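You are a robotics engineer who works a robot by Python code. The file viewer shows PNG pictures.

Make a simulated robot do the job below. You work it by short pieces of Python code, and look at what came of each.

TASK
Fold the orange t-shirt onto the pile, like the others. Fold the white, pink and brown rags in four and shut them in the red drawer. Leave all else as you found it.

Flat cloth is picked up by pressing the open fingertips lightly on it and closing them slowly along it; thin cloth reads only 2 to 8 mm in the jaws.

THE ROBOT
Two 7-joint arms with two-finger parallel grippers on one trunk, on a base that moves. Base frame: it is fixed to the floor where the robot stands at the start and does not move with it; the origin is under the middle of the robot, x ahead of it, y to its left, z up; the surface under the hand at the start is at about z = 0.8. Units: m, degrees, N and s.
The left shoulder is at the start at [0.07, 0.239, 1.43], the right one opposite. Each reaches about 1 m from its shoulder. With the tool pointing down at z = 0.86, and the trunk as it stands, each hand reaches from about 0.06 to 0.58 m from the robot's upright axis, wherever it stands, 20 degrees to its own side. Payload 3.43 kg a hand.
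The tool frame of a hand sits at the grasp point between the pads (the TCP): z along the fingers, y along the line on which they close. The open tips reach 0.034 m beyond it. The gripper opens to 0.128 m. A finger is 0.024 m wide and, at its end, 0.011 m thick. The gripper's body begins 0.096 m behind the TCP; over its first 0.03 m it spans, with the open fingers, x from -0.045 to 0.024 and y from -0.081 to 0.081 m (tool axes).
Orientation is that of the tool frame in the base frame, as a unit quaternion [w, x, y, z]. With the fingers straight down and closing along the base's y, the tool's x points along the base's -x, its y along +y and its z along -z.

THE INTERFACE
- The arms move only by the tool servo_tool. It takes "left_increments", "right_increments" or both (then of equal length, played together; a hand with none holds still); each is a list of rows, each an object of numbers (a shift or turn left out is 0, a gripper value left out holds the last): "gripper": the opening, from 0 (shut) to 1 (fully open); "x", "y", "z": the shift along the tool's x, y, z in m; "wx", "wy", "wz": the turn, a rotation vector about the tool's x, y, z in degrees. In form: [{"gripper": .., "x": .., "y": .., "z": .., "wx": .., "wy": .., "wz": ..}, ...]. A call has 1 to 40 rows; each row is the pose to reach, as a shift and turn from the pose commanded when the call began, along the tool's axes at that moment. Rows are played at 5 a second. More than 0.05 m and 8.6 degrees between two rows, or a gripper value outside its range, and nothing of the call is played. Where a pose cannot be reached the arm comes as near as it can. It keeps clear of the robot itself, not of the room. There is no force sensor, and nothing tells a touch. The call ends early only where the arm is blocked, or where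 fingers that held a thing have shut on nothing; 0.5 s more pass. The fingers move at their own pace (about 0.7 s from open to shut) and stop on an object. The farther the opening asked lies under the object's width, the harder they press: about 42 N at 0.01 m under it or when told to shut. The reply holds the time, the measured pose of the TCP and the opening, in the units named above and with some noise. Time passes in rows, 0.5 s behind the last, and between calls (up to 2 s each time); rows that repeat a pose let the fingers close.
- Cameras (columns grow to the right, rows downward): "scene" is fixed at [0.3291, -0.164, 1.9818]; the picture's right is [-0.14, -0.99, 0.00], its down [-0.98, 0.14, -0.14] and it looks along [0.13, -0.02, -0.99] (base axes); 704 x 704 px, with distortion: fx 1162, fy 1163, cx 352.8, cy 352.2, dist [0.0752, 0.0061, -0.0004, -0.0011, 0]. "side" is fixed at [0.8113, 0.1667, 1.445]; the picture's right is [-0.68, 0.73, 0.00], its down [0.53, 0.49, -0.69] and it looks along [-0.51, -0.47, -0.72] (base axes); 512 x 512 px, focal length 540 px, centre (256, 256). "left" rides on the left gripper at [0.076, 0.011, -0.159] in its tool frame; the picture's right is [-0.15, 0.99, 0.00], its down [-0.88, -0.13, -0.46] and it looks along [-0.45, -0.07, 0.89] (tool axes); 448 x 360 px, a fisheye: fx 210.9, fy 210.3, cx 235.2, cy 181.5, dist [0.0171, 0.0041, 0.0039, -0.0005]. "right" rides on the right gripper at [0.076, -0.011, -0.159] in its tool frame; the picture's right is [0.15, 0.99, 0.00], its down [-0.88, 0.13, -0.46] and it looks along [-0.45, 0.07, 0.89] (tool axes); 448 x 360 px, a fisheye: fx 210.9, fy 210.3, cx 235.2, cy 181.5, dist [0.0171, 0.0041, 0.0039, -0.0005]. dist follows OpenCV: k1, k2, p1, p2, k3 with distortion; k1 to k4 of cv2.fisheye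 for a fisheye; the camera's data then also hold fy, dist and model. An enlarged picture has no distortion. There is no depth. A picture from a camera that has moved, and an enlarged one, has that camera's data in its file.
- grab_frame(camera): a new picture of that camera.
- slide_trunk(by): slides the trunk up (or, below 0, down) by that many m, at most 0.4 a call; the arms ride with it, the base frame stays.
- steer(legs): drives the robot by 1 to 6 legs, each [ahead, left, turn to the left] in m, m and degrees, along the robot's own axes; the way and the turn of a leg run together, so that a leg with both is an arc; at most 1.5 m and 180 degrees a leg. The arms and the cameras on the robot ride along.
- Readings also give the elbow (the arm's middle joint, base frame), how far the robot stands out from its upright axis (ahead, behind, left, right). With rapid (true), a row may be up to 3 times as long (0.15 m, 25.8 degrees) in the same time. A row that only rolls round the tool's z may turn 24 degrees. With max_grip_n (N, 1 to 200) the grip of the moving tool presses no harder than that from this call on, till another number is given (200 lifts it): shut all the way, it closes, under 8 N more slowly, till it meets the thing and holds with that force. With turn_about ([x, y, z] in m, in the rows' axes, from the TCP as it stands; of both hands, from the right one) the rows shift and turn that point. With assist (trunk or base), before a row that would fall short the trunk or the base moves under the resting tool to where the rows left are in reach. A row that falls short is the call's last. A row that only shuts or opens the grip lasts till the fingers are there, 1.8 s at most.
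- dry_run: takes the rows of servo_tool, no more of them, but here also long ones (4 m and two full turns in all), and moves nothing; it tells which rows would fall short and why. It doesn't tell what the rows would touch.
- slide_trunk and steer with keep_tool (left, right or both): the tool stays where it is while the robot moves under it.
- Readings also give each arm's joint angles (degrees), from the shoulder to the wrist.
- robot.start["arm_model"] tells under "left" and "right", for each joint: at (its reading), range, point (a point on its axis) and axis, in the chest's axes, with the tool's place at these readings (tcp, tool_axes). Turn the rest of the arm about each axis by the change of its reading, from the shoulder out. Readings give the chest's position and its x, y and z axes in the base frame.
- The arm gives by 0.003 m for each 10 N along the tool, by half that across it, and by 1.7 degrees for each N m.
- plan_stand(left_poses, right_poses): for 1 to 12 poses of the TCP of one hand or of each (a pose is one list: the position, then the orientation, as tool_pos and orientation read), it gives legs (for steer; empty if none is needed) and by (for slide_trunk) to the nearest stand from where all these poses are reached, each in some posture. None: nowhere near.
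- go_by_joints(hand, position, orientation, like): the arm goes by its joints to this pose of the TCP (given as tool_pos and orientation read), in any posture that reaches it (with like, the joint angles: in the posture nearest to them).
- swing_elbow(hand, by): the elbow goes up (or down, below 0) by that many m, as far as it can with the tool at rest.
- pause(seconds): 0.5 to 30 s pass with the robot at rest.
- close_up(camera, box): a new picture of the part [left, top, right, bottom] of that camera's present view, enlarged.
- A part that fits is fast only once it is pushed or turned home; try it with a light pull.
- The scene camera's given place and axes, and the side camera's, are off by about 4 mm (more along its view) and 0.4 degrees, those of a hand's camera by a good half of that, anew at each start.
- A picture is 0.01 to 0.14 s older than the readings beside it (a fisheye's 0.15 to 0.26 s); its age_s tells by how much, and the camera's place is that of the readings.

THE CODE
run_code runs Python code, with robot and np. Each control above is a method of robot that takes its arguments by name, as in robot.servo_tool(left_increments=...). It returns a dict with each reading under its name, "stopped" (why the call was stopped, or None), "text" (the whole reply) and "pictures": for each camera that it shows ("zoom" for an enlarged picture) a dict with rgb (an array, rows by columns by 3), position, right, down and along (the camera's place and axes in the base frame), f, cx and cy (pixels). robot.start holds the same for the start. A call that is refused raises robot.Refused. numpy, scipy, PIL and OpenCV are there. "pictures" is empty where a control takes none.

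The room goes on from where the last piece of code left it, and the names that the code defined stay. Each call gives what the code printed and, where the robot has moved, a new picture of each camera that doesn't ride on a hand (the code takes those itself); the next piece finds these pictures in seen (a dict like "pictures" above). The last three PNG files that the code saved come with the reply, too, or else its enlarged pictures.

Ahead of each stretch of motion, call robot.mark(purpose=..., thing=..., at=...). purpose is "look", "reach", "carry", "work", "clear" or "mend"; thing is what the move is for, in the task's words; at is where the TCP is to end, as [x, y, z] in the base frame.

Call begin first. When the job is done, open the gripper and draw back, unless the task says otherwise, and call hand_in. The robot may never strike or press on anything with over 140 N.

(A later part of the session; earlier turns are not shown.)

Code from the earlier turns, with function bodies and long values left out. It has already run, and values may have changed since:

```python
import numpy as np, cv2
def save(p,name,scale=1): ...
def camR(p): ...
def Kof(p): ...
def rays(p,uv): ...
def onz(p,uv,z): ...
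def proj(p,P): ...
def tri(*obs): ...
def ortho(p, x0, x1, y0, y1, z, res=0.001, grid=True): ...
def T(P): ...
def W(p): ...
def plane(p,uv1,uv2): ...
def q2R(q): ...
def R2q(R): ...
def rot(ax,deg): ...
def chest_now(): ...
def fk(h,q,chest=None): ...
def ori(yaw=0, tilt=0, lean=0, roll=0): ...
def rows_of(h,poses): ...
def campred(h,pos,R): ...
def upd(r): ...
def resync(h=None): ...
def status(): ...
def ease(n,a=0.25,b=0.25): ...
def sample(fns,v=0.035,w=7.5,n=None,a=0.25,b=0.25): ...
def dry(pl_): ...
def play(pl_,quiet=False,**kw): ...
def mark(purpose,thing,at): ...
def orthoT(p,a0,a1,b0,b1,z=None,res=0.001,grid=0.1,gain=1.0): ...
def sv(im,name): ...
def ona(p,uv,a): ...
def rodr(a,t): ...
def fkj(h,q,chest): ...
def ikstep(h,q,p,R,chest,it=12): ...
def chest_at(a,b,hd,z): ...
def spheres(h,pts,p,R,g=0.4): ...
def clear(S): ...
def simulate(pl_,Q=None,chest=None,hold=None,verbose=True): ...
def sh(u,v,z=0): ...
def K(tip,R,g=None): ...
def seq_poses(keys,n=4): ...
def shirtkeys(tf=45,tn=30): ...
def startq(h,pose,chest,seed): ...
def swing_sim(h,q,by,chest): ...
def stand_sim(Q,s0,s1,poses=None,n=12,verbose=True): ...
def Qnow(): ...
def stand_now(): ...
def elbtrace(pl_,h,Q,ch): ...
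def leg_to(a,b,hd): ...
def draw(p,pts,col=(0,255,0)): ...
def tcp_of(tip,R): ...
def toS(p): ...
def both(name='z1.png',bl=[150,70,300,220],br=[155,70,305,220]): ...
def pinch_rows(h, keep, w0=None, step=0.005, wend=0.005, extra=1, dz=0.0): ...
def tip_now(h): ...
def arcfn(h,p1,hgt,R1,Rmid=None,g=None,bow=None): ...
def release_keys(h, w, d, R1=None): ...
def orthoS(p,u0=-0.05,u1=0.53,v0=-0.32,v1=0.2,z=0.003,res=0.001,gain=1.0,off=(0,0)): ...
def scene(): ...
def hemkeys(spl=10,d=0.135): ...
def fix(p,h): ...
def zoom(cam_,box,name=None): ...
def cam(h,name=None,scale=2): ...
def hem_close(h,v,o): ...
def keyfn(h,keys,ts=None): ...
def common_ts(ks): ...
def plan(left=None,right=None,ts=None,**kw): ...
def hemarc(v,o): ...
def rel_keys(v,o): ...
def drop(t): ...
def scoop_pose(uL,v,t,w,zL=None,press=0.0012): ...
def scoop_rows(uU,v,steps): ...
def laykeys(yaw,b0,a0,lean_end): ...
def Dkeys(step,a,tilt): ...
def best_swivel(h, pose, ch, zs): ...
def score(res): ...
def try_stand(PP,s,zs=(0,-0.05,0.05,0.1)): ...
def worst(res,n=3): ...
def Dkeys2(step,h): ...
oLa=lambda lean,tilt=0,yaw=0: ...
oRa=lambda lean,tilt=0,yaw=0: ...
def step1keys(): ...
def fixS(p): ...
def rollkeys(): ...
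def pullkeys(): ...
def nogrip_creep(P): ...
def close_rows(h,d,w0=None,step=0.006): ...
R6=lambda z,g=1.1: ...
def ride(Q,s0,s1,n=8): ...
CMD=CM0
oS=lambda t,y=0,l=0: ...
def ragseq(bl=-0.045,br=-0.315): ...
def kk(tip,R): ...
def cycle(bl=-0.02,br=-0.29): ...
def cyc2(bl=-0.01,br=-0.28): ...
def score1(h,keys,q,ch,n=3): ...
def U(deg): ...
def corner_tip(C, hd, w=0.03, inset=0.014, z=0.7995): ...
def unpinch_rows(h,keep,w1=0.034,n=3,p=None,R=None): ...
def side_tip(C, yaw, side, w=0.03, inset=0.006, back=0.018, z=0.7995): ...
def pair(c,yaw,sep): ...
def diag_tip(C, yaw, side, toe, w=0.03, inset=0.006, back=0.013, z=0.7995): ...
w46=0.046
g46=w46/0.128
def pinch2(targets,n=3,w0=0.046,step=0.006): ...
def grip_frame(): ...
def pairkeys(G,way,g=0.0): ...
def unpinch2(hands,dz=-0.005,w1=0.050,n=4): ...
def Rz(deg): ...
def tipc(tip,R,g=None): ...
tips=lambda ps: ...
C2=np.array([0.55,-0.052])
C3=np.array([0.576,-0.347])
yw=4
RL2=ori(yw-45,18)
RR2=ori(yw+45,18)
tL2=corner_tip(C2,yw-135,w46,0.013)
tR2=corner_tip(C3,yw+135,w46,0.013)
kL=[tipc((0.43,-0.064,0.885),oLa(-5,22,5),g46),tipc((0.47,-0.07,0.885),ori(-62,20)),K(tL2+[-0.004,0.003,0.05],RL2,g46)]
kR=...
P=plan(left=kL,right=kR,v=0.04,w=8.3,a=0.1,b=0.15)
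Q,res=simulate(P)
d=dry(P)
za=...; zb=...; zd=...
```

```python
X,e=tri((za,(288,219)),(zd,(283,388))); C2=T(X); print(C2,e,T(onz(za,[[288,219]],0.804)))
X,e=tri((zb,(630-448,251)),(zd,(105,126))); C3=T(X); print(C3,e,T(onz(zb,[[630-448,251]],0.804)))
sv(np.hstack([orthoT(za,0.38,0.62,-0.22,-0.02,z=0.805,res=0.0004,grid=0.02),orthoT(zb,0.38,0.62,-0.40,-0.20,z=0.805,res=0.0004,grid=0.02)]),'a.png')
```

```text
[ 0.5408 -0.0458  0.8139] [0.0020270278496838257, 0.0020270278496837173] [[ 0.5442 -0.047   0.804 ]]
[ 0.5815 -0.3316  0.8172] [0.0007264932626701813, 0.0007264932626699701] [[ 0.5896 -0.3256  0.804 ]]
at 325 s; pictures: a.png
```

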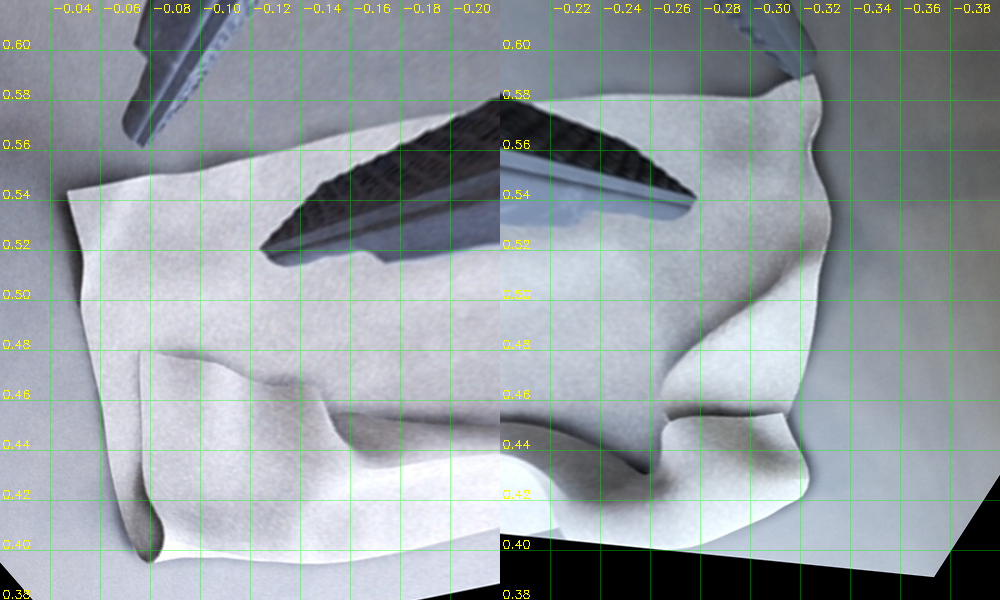

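```python
w44=0.044
C2=np.array([0.544,-0.045]); C3=np.array([0.585,-0.335])
RL2=ori(-39,16); RR2=ori(46,16)
tL2=corner_tip(C2,-129,w44,0.016,z=0.7993); tR2=corner_tip(C3,136,w44,0.016,z=0.7993)
P=pinch2({'left':(tL2,RL2,U(-129)),'right':(tR2,RR2,U(136))},n=4,w0=w44,step=0.007)
Q,res=simulate(P)
mark('reach','white rag',tcp_of(tL2,RL2)); r=play(P)
za,zb=both('z1.png',[130,60,320,250],[140,60,330,250])
```

```text
sim 11 rows: {}
   left [ 47.  14. -77.  83.  37. -75.  46.] elbow [0.393  0.2826 1.1097]
   right [ 55.  29. -76.  64.  72. -59. -31.] elbow [ 0.1832 -0.4129  1.1741]
t 332.8 stopped None robot [-0.0689  0.0982] -17.6 chest z 1.3933
  left tcp [ 0.5065 -0.0919  0.837 ] cmd [ 0.5081 -0.0912  0.835 ] rerr 0.3 w 0.0022 elb [0.393  0.2799 1.112 ] [47.5, 13.6, -77.5, 83.2, 37.3, -74.7, 46.7]
  right tcp [ 0.5436 -0.2933  0.8379] cmd [ 0.5438 -0.2935  0.835 ] rerr 0.4 w 0.0019 elb [ 0.1809 -0.4142  1.173 ] [54.5, 28.5, -75.4, 64.9, 71.4, -59.6, -30.7]
at 333 s; pictures: scene, side, z1.png
```

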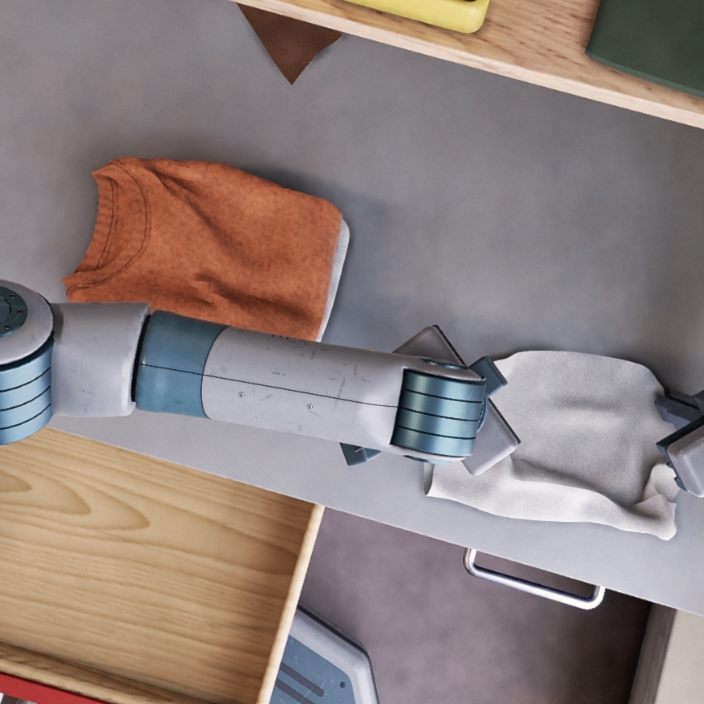

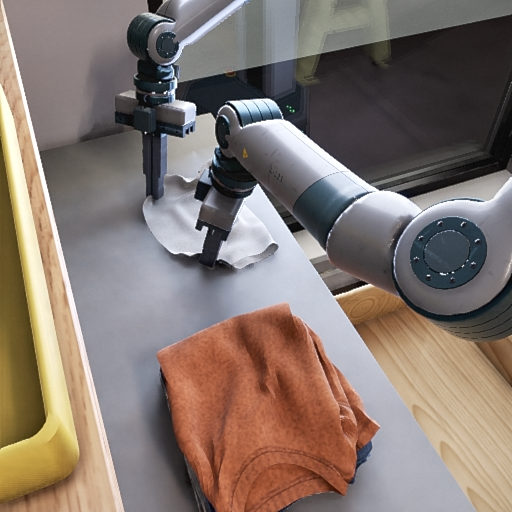

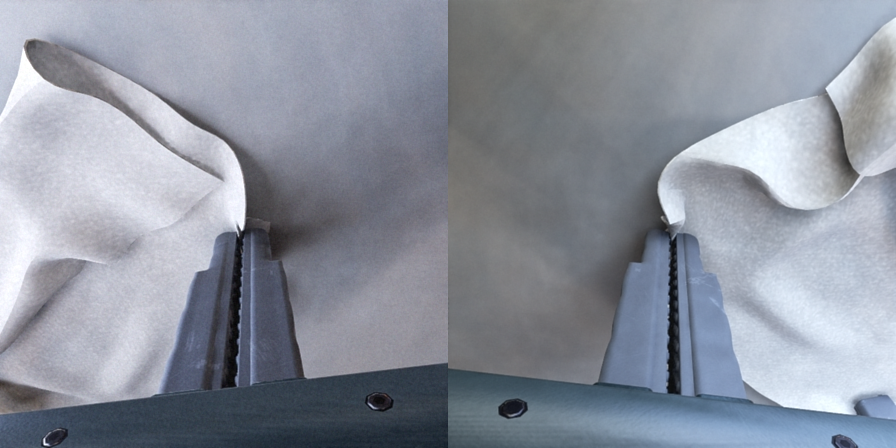

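```python
G=grip_frame(); print(G['y'],G['sep'],G['c']); sp=0.215
way1=[((0.535,-0.195,0.87),7,10,0.21),((0.575,-0.2,0.97),2,26,sp),((0.65,-0.21,1.035),-2,36,sp)]
ks=pairkeys(G,way1); P=plan(**ks,v=0.033,b=0.4); Q,res=simulate(P)
assert res['left shelf'][0]>0.025 and res['right glass'][0]>0.01
mark('work','white rag',ks['left'][-1][0]); r=play(P)
lc=cam('left'); rc=cam('right'); sv(cv2.resize(np.hstack([lc['rgb'],rc['rgb']]),None,fx=1.7,fy=1.7,interpolation=cv2.INTER_CUBIC),'h.png')
```

```text
9.94027587031843 0.20700698875392856 [ 0.5251 -0.1924  0.7993]
sim 12 rows: {}
   left [ 65.  18. -82.  98.  20. -82.  42.] elbow [0.4634 0.2944 1.2209]
   right [ 56.  40. -64.  91.  47. -46.  -3.] elbow [ 0.1321 -0.4772  1.2134]
t 335.8 stopped None robot [-0.069   0.0982] -17.6 chest z 1.3929
  left tcp [ 0.6319 -0.1037  1.0655] cmd [ 0.6334 -0.1028  1.0644] rerr 0.2 w 0.0022 elb [0.462  0.2921 1.221 ] [64.9, 18.1, -81.8, 98.3, 19.5, -82.6, 42.0]
  right tcp [ 0.6245 -0.3167  1.0653] cmd [ 0.6261 -0.316   1.0645] rerr 0.1 w 0.0019 elb [ 0.132  -0.4788  1.212 ] [56.2, 40.1, -63.6, 92.6, 46.0, -47.0, -2.2]
at 337 s; pictures: scene, side, h.png
```

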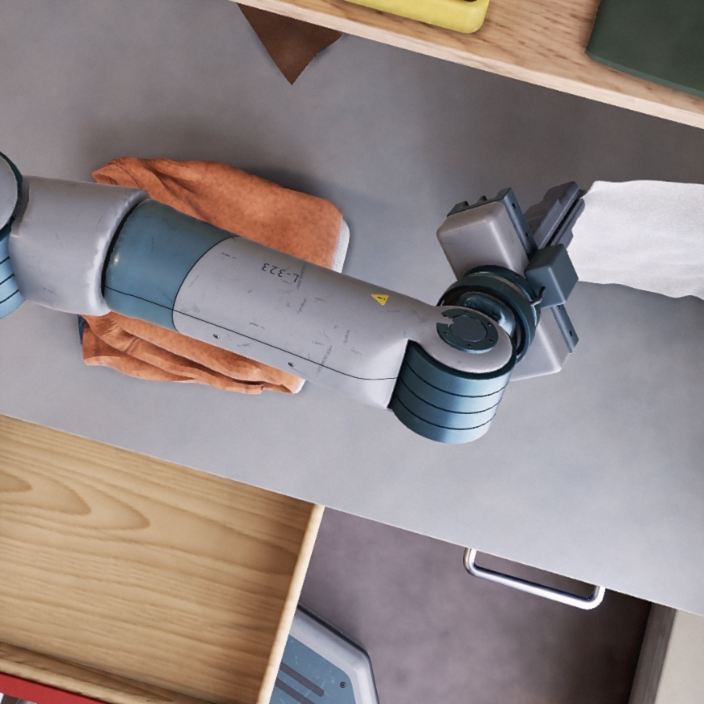

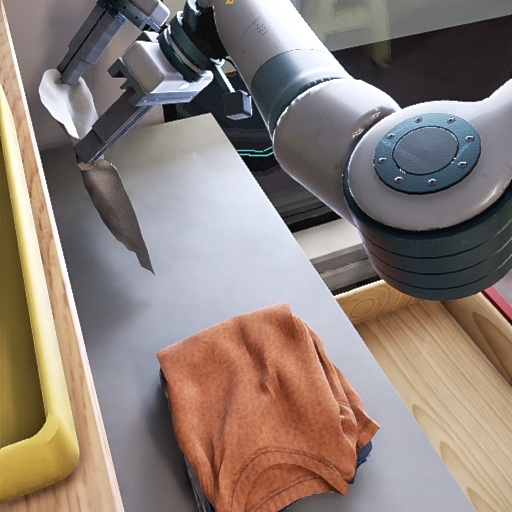

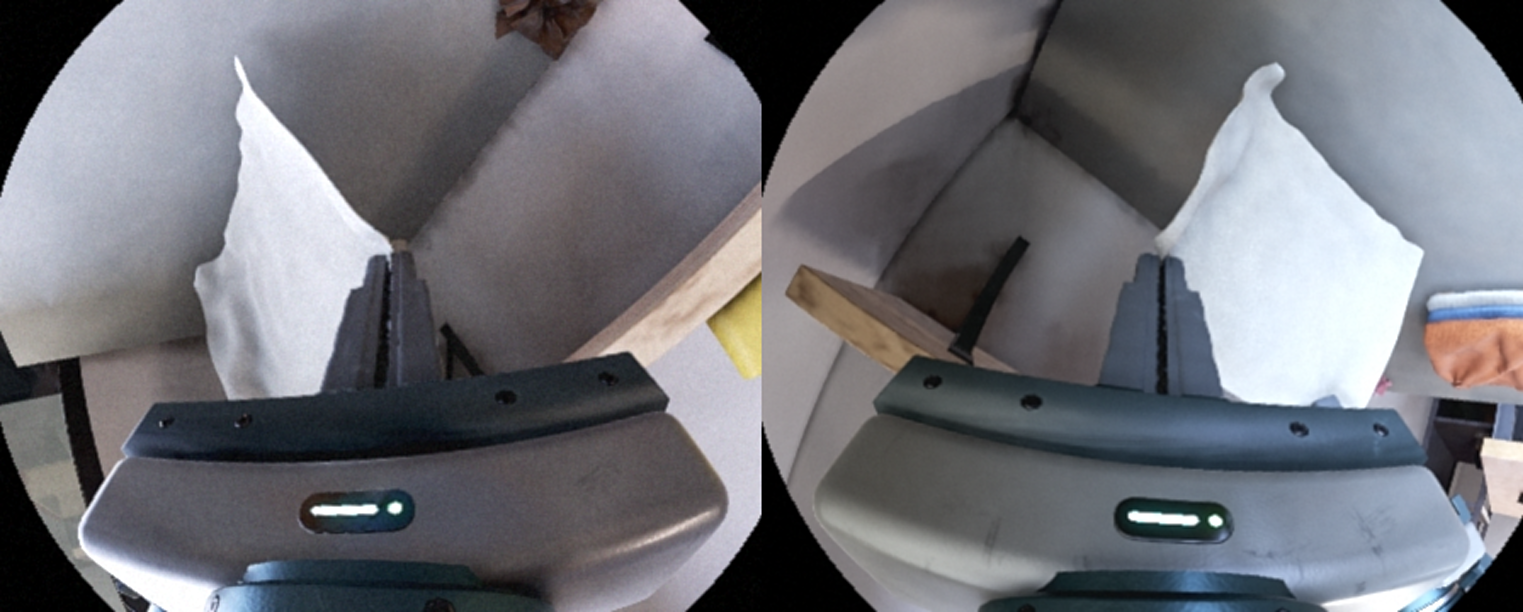

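```python
X,e=tri((seen['side'],(154,275)),(rc,((1423-762)/1.7,252/1.7)),(lc,(236/1.7,56/1.7))); zbot=T(X)[2]; print('left bottom',T(X),e)
X,e=tri((lc,(196/1.7,268/1.7)),(rc,((1277-762)/1.7,63/1.7))); print('right bottom',T(X),e)
z0=1.035-(np.clip(zbot,0.81,0.85)-0.803); print(z0)
way2=[((0.685,-0.21,z0+0.004),-2,36,sp),((0.62,-0.208,z0-0.025),-2,32,sp),((0.53,-0.205,0.915),-2,24,sp),((0.425,-0.2,0.855),-2,14,sp)]
ks=pairkeys(G,way2); P=plan(**ks,v=0.03,b=0.35); Q,res=simulate(P)
assert res['left shelf'][0]>0.025 and res['right glass'][0]>0.005
mark('work','white rag',ks['left'][-1][0]); r=play(P)
s=fixS(scene()); zd=zoom('side',[70,130,290,320])
sv(np.hstack([orthoT(p,0.36,0.72,-0.40,0.0,z=0.803,res=0.0006,grid=0.05) for p in (s,zd)]),'a.png')
```

```text
left bottom [ 0.6013 -0.0702  0.8428] [0.003675032154941503, 0.0013532704209937869, 0.0047733642729326144]
right bottom [ 0.6259 -0.3225  0.8306] [0.0016193243077236728, 0.0016193243077236516]
0.9951658637998441
sim 18 rows: {'left shelf': (0.035, 3, 'body'), 'right glass': (0.032, 17, 'up')}
   left [ 47.  15. -86. 106.  21. -86.  53.] elbow [0.3907 0.295  1.1057]
   right [ 40.  52. -70. 107.  46. -52.   4.] elbow [ 0.0194 -0.508   1.1794]
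t 341.4 stopped None robot [-0.0689  0.0982] -17.6 chest z 1.3934
  left tcp [ 0.4196 -0.0937  0.8904] cmd [ 0.4209 -0.0932  0.8898] rerr 0.1 w 0.0022 elb [0.3895 0.2925 1.107 ] [47.0, 15.1, -86.6, 105.7, 21.1, -86.5, 53.4]
  right tcp [ 0.4123 -0.3065  0.8903] cmd [ 0.4136 -0.3065  0.8899] rerr 0.3 w 0.0019 elb [ 0.0193 -0.5084  1.179 ] [40.4, 51.3, -69.8, 106.8, 45.0, -52.3, 5.2]
at 341 s; pictures: scene, side, a.png
```

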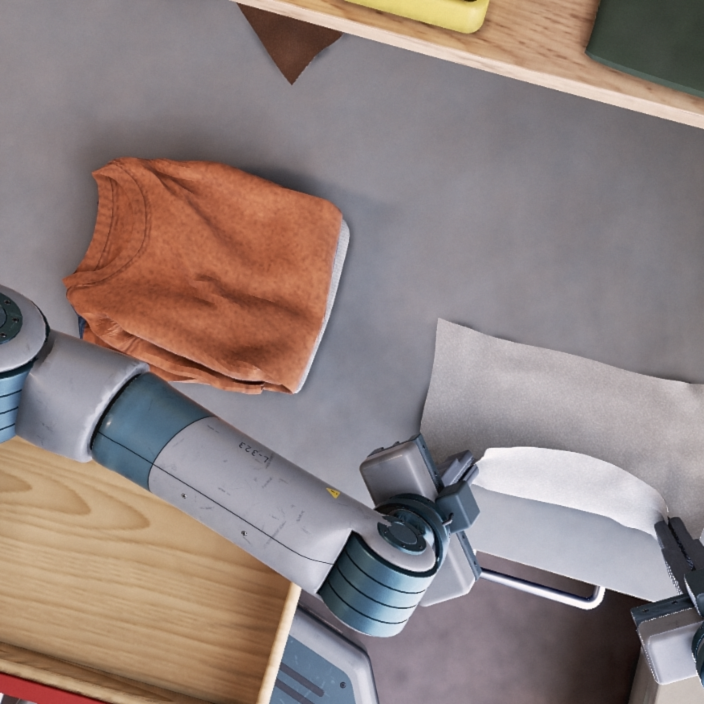

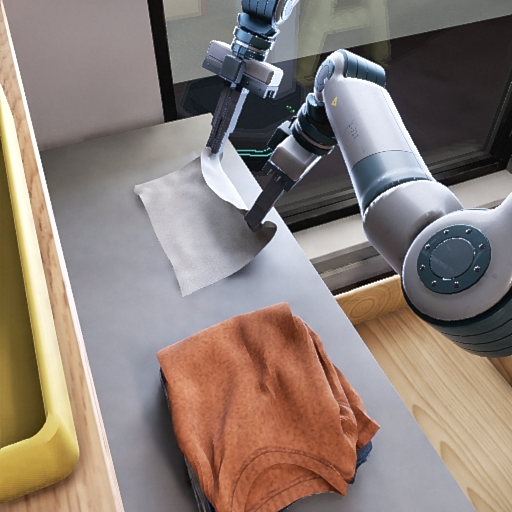

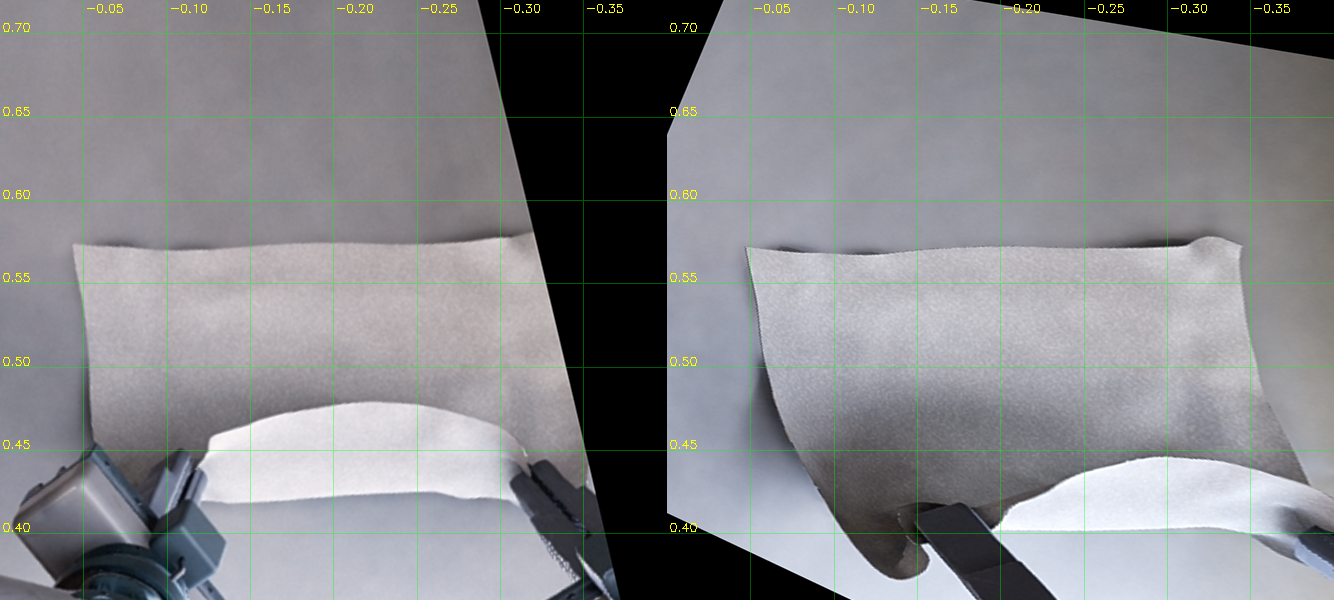

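```python
way3=[((0.47,-0.197,0.856),-1,9,sp),((0.508,-0.196,0.835),0,4,0.212),((0.528,-0.195,0.8035),0.5,0,0.21)]
ks=pairkeys(G,way3); P=plan(**ks,v=0.022,b=0.45); Q,res=simulate(P)
mark('work','white rag',ks['left'][-1][0]); r=play(P,quiet=True)
za,zb=both('z1.png',[110,40,330,260],[130,40,350,260]); s=fixS(scene())
sv(np.hstack([orthoT(za,0.42,0.62,-0.20,-0.0,z=0.804,res=0.0004,grid=0.02),orthoT(zb,0.42,0.62,-0.39,-0.19,z=0.804,res=0.0004,grid=0.02),orthoT(s,0.42,0.62,-0.32,-0.12,z=0.804,res=0.0004,grid=0.02)]),'a.png'); status()
```

```text
sim 9 rows: {'right glass': (0.034, 0, 'up')}
   left [ 51.  15. -79.  80.  43. -70.  35.] elbow [0.4079 0.2855 1.1295]
   right [ 52.  31. -74.  70.  66. -60. -18.] elbow [ 0.1623 -0.4252  1.1674]
t 343.6 stopped None robot [-0.069   0.0982] -17.6 chest z 1.3939
  left tcp [ 0.5266 -0.0908  0.8405] cmd [ 0.5279 -0.0909  0.8392] rerr 0.2 w 0.0022 elb [0.4062 0.2847 1.129 ] [50.3, 14.9, -79.1, 80.6, 43.0, -69.9, 35.3]
  right tcp [ 0.5291 -0.2991  0.8397] cmd [ 0.5299 -0.2993  0.8392] rerr 0.2 w 0.0019 elb [ 0.1607 -0.4255  1.165 ] [51.9, 31.0, -72.7, 70.9, 65.3, -60.6, -17.2]
at 344 s; pictures: scene, side, z1.png, a.png
```

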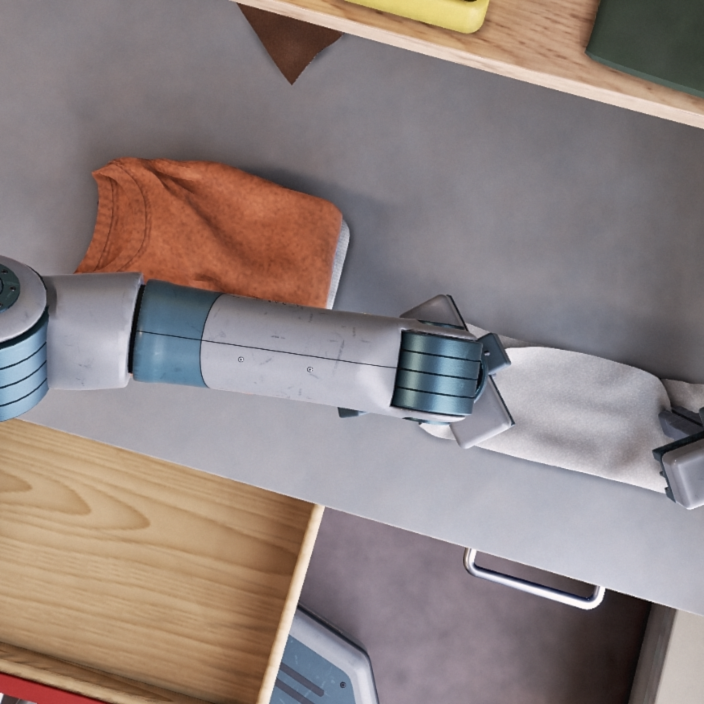

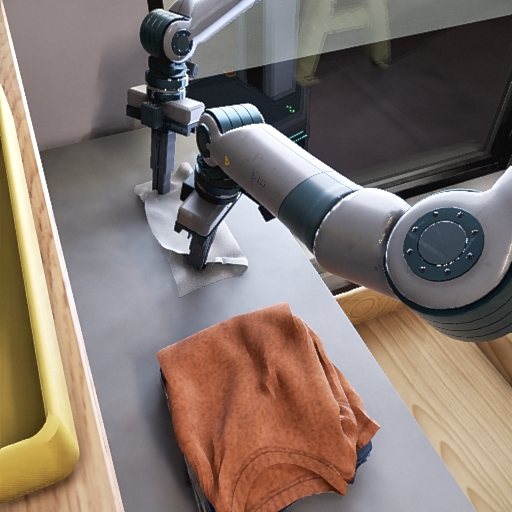

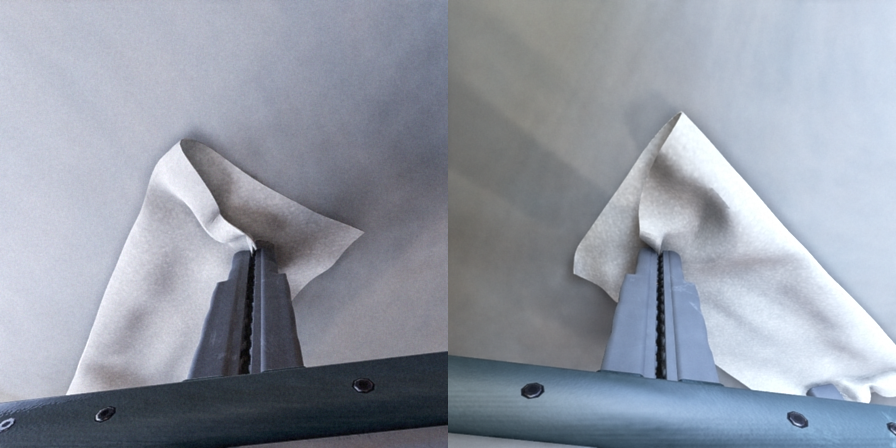

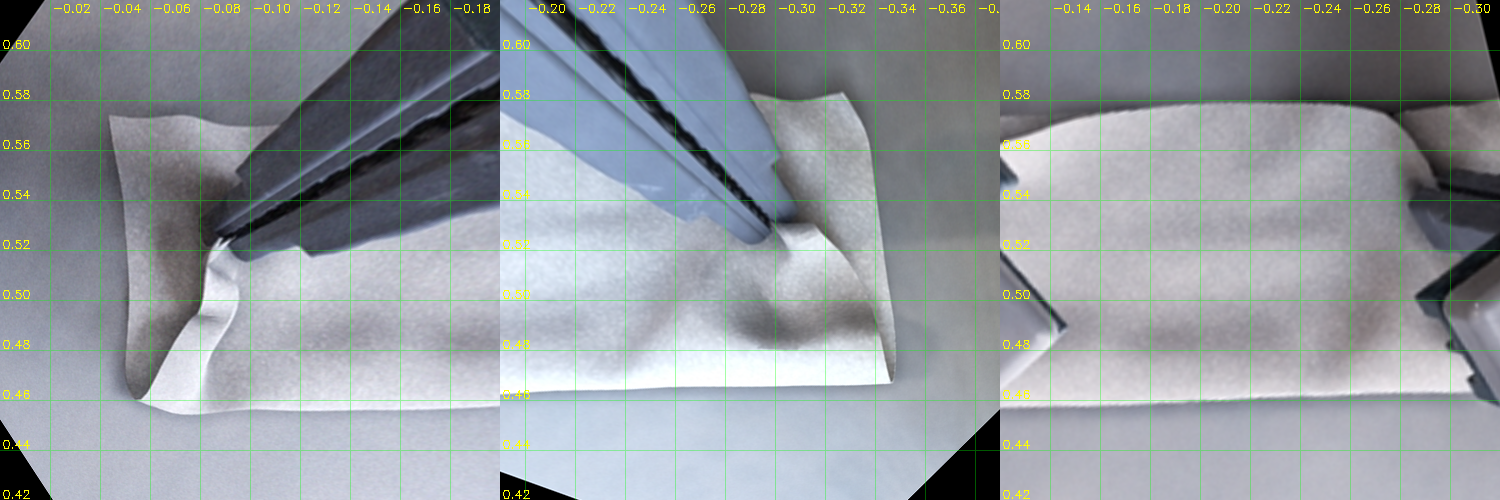

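```python
P=unpinch2({'left':U(-135),'right':U(135)},dz=-0.0012,w1=0.052)
for h in P: P[h]=P[h][1:]; P[h][-1]=(P[h][-1][0]+W([0,0,0.0005]),)+P[h][-1][1:]
mark('clear','white rag',T(P['left'][-1][0])); r=play(P)
za,zb=both('z1.png',[110,40,330,260],[130,40,350,260]); s=fixS(scene())
sv(np.hstack([orthoT(za,0.42,0.62,-0.20,-0.0,z=0.804,res=0.0004,grid=0.02),orthoT(zb,0.42,0.62,-0.39,-0.19,z=0.804,res=0.0004,grid=0.02),orthoT(s,0.42,0.62,-0.32,-0.12,z=0.804,res=0.0004,grid=0.02)]),'a.png')
```

```text
t 344.9 stopped None robot [-0.0689  0.0982] -17.6 chest z 1.3939
  left tcp [ 0.5452 -0.0749  0.839 ] cmd [ 0.5462 -0.0747  0.8385] rerr 0.3 w 0.0525 elb [0.4102 0.2952 1.133 ] [50.7, 16.4, -78.4, 79.3, 44.6, -68.7, 32.6]
  right tcp [ 0.5436 -0.3189  0.839 ] cmd [ 0.5445 -0.319   0.8385] rerr 0.4 w 0.0518 elb [ 0.1704 -0.42    1.169 ] [52.9, 29.7, -71.7, 65.0, 68.0, -60.4, -22.6]
at 345 s; pictures: scene, side, z1.png, a.png
```

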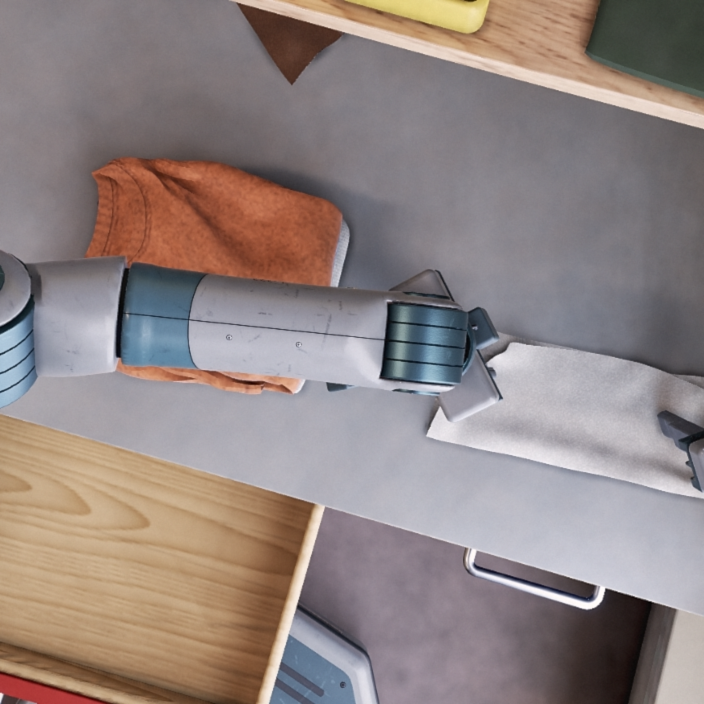

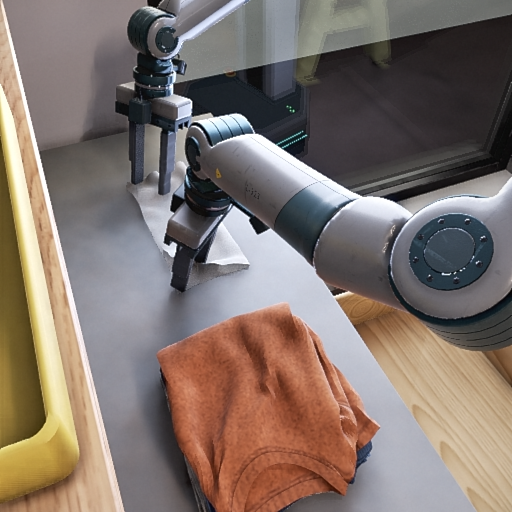

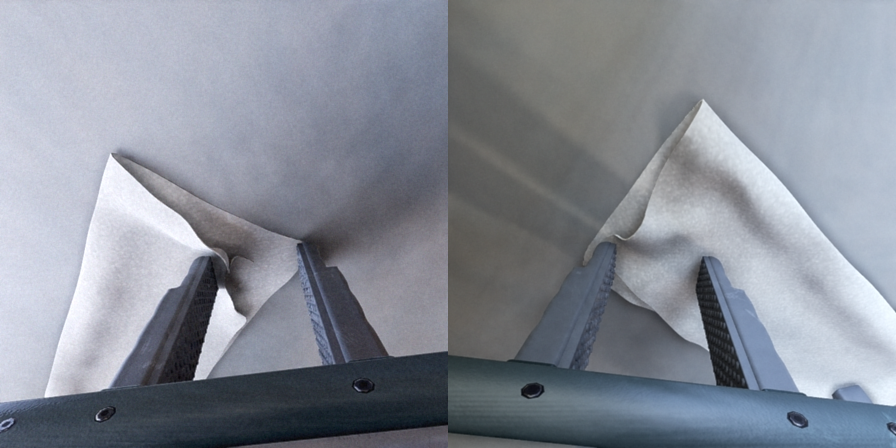

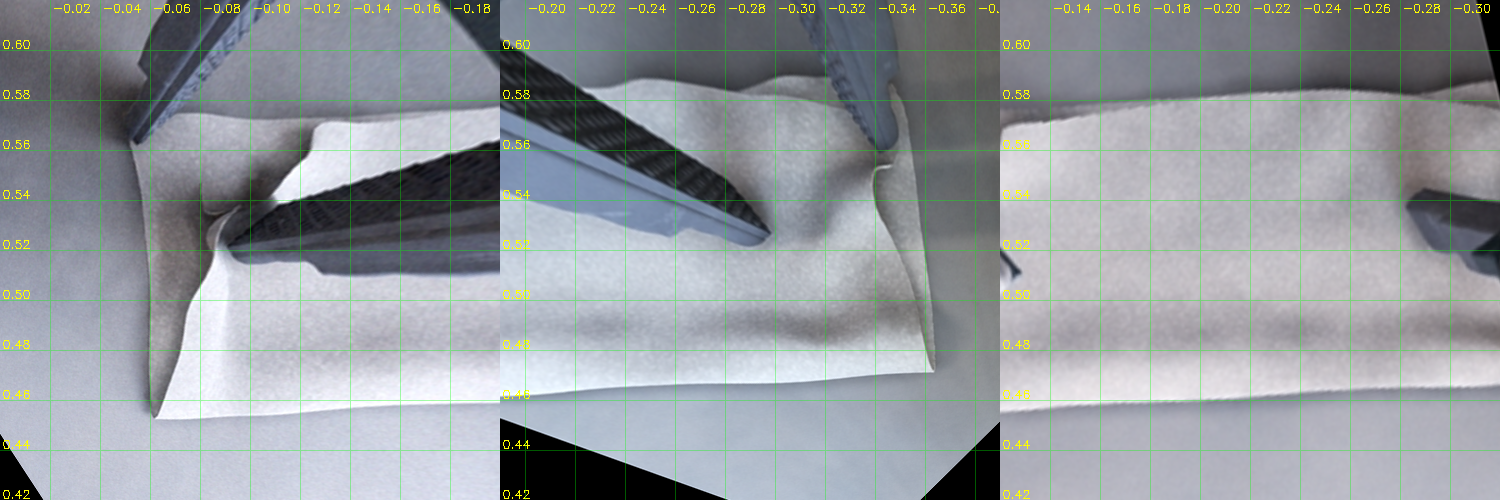

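```python
za=zoom('left',[190,125,280,215]); zd=zoom('side',[150,235,220,305]); zs=fixS(zoom('scene',[440,320,540,420]))
sv(np.hstack([cv2.resize(x['rgb'],(540,540),interpolation=cv2.INTER_CUBIC) for x in (za,zd,zs)]),'a.png')
```

```text
at 345 s; pictures: a.png
```

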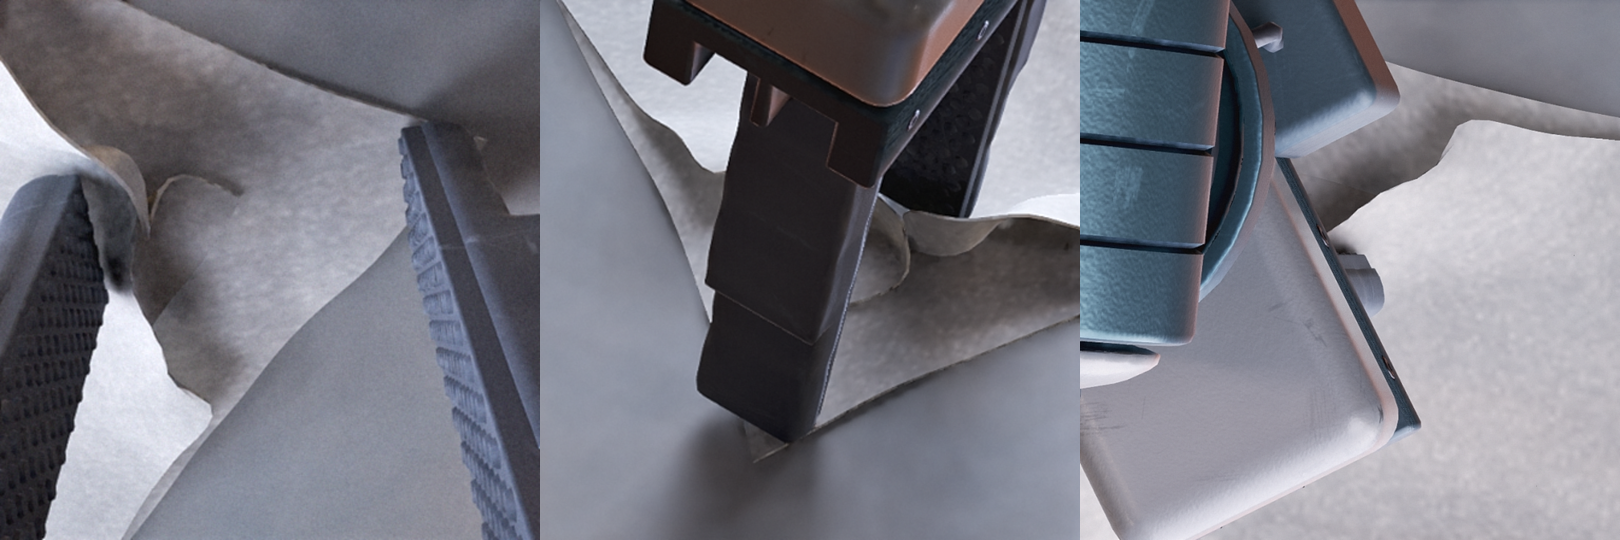

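```python
k=448/540
for z in (0.804,0.808,0.812):
    pts=onz(za,np.array([(242,194),(185,176),(155,205),(200,240),(165,300),(148,235)])*k,z); print(z,T(pts)[:,:2].round(3).tolist(),(proj(zd,pts)*540/512+[540,0]).round().tolist())
print(tip_now('left'))
za2=zoom('left',[210,145,250,190]); im=za2['rgb'].astype(float); im=np.clip((im-im.min())/(np.percentile(im,97)-im.min()),0,1)**0.8*255; sv(cv2.resize(im.astype(np.uint8),(800,800),interpolation=cv2.INTER_CUBIC),'a.png')
```

```text
0.804 [[0.547, -0.079], [0.537, -0.081], [0.536, -0.089], [0.546, -0.092], [0.548, -0.107], [0.538, -0.095]] [[860.0, 329.0], [903.0, 309.0], [897.0, 281.0], [846.0, 287.0], [816.0, 240.0], [878.0, 263.0]]
0.808 [[0.545, -0.077], [0.536, -0.079], [0.534, -0.087], [0.544, -0.089], [0.546, -0.104], [0.536, -0.093]] [[869.0, 322.0], [912.0, 302.0], [906.0, 275.0], [856.0, 281.0], [826.0, 235.0], [887.0, 258.0]]
0.812 [[0.544, -0.075], [0.534, -0.076], [0.533, -0.084], [0.543, -0.086], [0.544, -0.101], [0.535, -0.09]] [[879.0, 315.0], [921.0, 295.0], [915.0, 268.0], [865.0, 275.0], [836.0, 229.0], [896.0, 252.0]]
[ 0.5454 -0.0738  0.8028]
at 345 s; pictures: a.png
```

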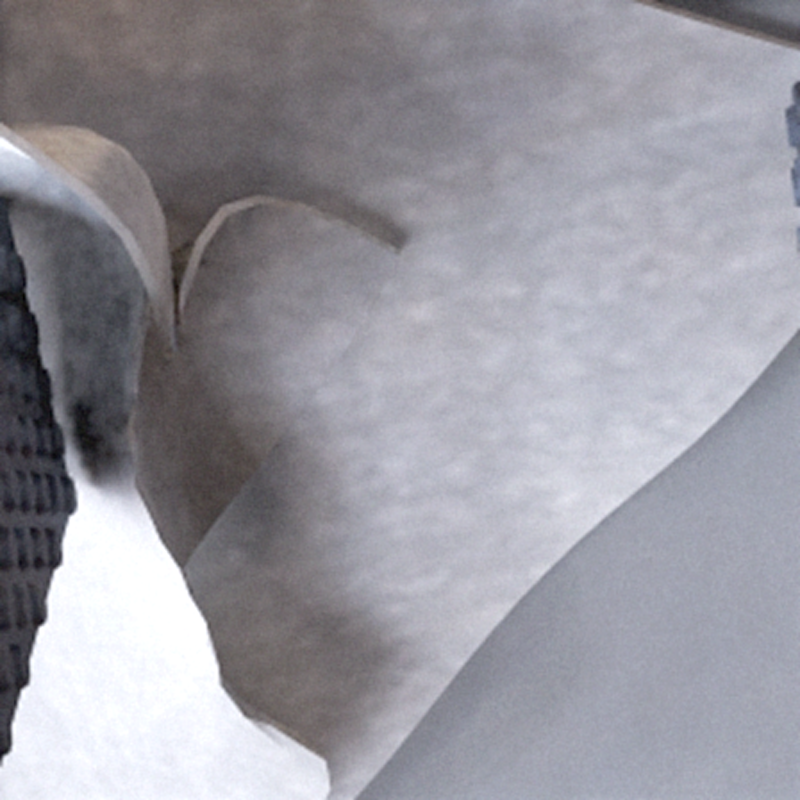

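```python
RLc=CMD['left'][1]; ydir=T(RLc[:,1]); ydir=ydir*np.sign(ydir@U(45)); ydir[2]=0
c0=np.array([0.542,-0.082,0])-0.0315*ydir; l0=tip_now('left')
P=plan(left=[K(l0+[0,0,0.012]-0.004*ydir,RLc),K(c0+[0,0,0.818],RLc),K(c0+[0,0,0.8008],RLc)],n=6,a=0.15,b=0.4)
p_=P['left'][-1][0]; ws=np.linspace(0.052,0.094,5)[1:]
rr=[p_+W(ydir)*(w-0.052)/2 for w in ws]; rr.append(rr[-1]+W([0,0,0.001]))
P['left']+=[(q,RLc,w/0.128) for q,w in zip(rr,[0.052]+list(ws))]
mark('mend','white rag',T(rr[-1])); r=play(P)
za,zb=both('z1.png',[110,40,330,260],[130,40,350,260]); s=fixS(scene())
sv(np.hstack([orthoT(za,0.42,0.62,-0.20,-0.0,z=0.804,res=0.0004,grid=0.02),orthoT(zb,0.42,0.62,-0.39,-0.19,z=0.804,res=0.0004,grid=0.02),orthoT(s,0.42,0.62,-0.32,-0.12,z=0.804,res=0.0004,grid=0.02)]),'a.png')
```

```text
t 347.6 stopped None robot [-0.0689  0.0982] -17.6 chest z 1.3936
  left tcp [ 0.5339 -0.0905  0.8389] cmd [ 0.5349 -0.0899  0.8375] rerr 0.2 w 0.0936 elb [0.4079 0.2832 1.131 ] [50.7, 14.7, -79.3, 79.2, 43.6, -69.3, 34.4]
  right tcp [ 0.5436 -0.3191  0.8391] cmd [ 0.5445 -0.319   0.8385] rerr 0.4 w 0.0518 elb [ 0.1721 -0.4215  1.172 ] [53.5, 29.9, -73.0, 65.1, 68.8, -59.7, -22.3]
at 348 s; pictures: scene, side, z1.png, a.png
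```

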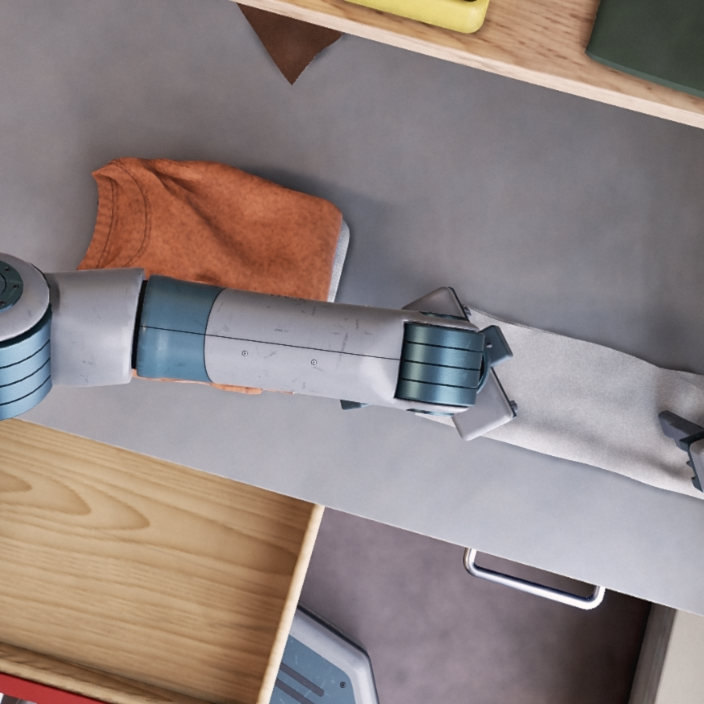

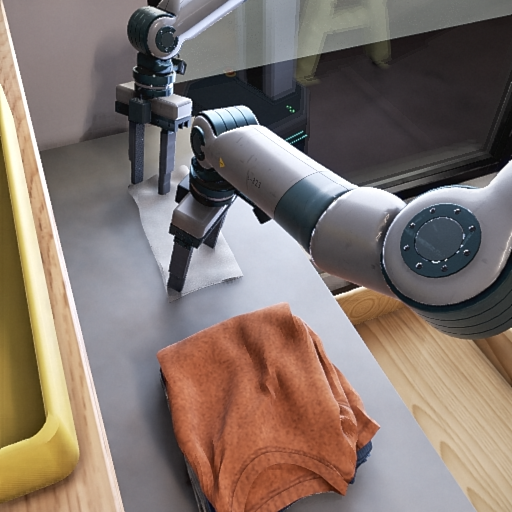

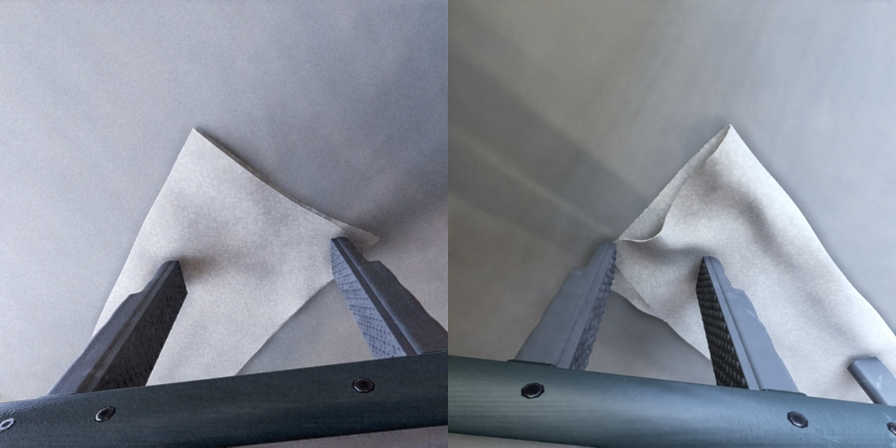

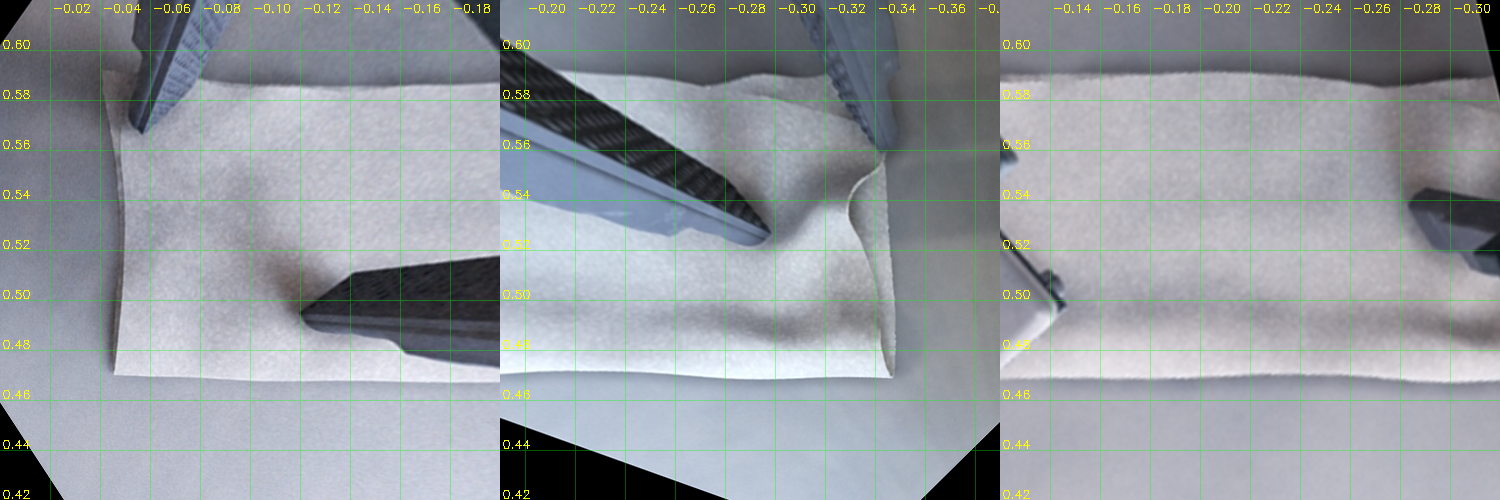

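```python
w48=0.048; g48=w48/0.128
Rs=ori(0,9); ts_=np.array([0.519,-0.085,0.799])
l0=tip_now('left'); r0=tip_now('right')
kL=[K(l0+[0,0.0,0.035],CMD['left'][1]),K((0.57,0.0,0.925),ori(-42,26)),K((0.62,0.13,0.955),ori(-35,33)),K((0.68,0.25,0.945),ori(-30,38),g46)]
kR=[K(r0+[0,0,0.035],CMD['right'][1]),K((0.54,-0.27,0.85),ori(32,15)),K((0.528,-0.165,0.85),ori(14,11)),K(ts_+[0,0,0.035],Rs,g48)]
P=plan(left=kL,right=kR,ts=[0.15,0.43,0.7,1],v=0.042)
Q,res=simulate(P); d=dry(P)
if 'every row' in d['text'] and res['arms'][0]>0.02:
    mark('reach','white rag',kR[-1][0]); r=play(P)
    lc=cam('left'); zb=zoom('right',[110,20,370,280])
    sv(np.hstack([orthoT(zb,0.42,0.64,-0.30,0.02,z=0.804,res=0.0005,grid=0.02)]),'a.png')
```

```text
sim 17 rows: {}
   left [ 45.  61. -66. 105.  42. -48.  40.] elbow [0.3468 0.5998 1.2365]
   right [ 52.  12. -76.  80.  46. -81.  47.] elbow [ 0.2327 -0.3072  1.138 ]
17 rows: every row is in reach
t 352.6 stopped None robot [-0.0689  0.0982] -17.6 chest z 1.3934
  left tcp [0.6682 0.256  0.9796] cmd [0.6694 0.2561 0.9786] rerr 0.3 w 0.0455 elb [0.3458 0.5984 1.238 ] [45.3, 60.8, -66.0, 105.6, 41.3, -48.6, 40.9]
  right tcp [ 0.5233 -0.0854  0.87  ] cmd [ 0.5239 -0.085   0.8692] rerr 0.3 w 0.0488 elb [ 0.2289 -0.3084  1.136 ] [51.6, 12.5, -75.1, 80.3, 45.5, -81.8, 46.3]
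at 353 s; pictures: scene, side, a.png
```

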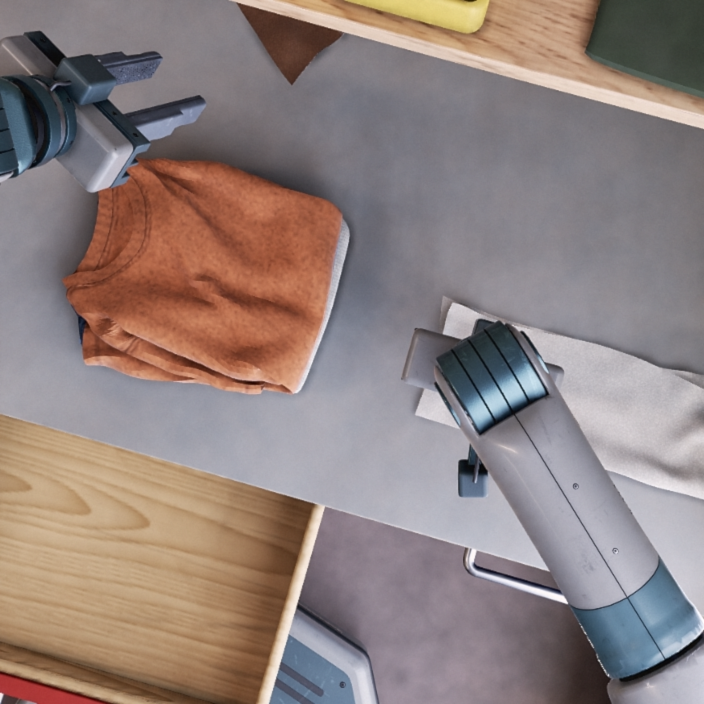

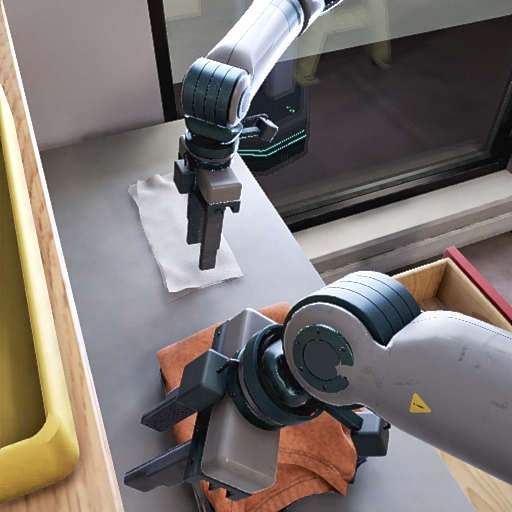

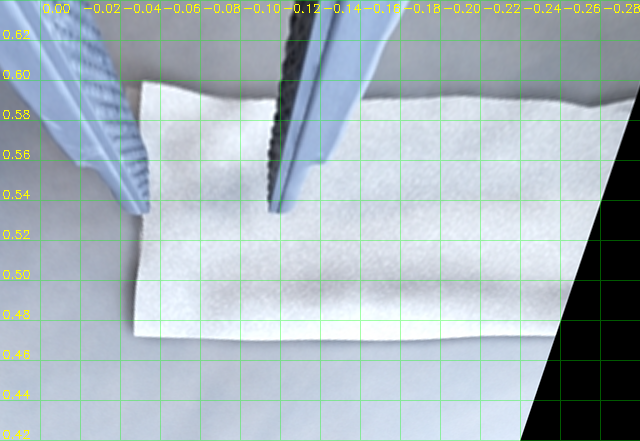

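```python
def pinch3(targets,n=3,w0=0.048,step=0.007,share=0.45):
    # the inner finger moves a little, the outer one most of the way; the last row eases the press by 1 mm
    P=plan(**{h:[K(t,R,w0/0.128)] for h,(t,R,k) in targets.items()},n=n,a=0.2,b=0.7)
    for h,(t,R,k) in targets.items():
        p=P[h][-1][0]; y=R[:,1]*np.sign(R[:,1]@W(k)); m=int(round((w0-0.008)/step)); ws=list(np.linspace(w0,0.008,m+1)[1:])+[0.0]
        ps=[p+y*share*(w0-max(w,0.003))/2 for w in ws]; ps.append(ps[-1]+np.array([0,0,0.0012]))
        P[h]+=[(q,R,w/0.128) for q,w in zip(ps,[w0]+ws)]
    return P
ts_=np.array([0.520,-0.088,0.7992])
P=pinch3({'right':(ts_,Rs,U(-90))},share=0.55)
mark('reach','white rag',tcp_of(ts_,Rs)); r=play(P)
zb=zoom('right',[185,100,295,210]); zd=zoom('side',[150,215,250,315])
sv(np.hstack([cv2.resize(zb['rgb'],(700,700),interpolation=cv2.INTER_CUBIC),cv2.resize(zd['rgb'],(700,700),interpolation=cv2.INTER_CUBIC)]),'a.png')
```

```text
t 355.1 stopped None robot [-0.0689  0.0982] -17.6 chest z 1.3937
  left tcp [0.668 0.256 0.979] cmd [0.6694 0.2561 0.9786] rerr 0.1 w 0.0455 elb [0.3462 0.5975 1.238 ] [45.3, 60.7, -66.0, 105.5, 41.2, -48.6, 40.9]
  right tcp [ 0.5247 -0.0999  0.8375] cmd [ 0.5249 -0.1004  0.8356] rerr 0.1 w 0.0022 elb [ 0.2222 -0.3081  1.128 ] [50.3, 12.7, -76.2, 76.0, 45.2, -77.3, 44.1]
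at 355 s; pictures: scene, side, a.png
```

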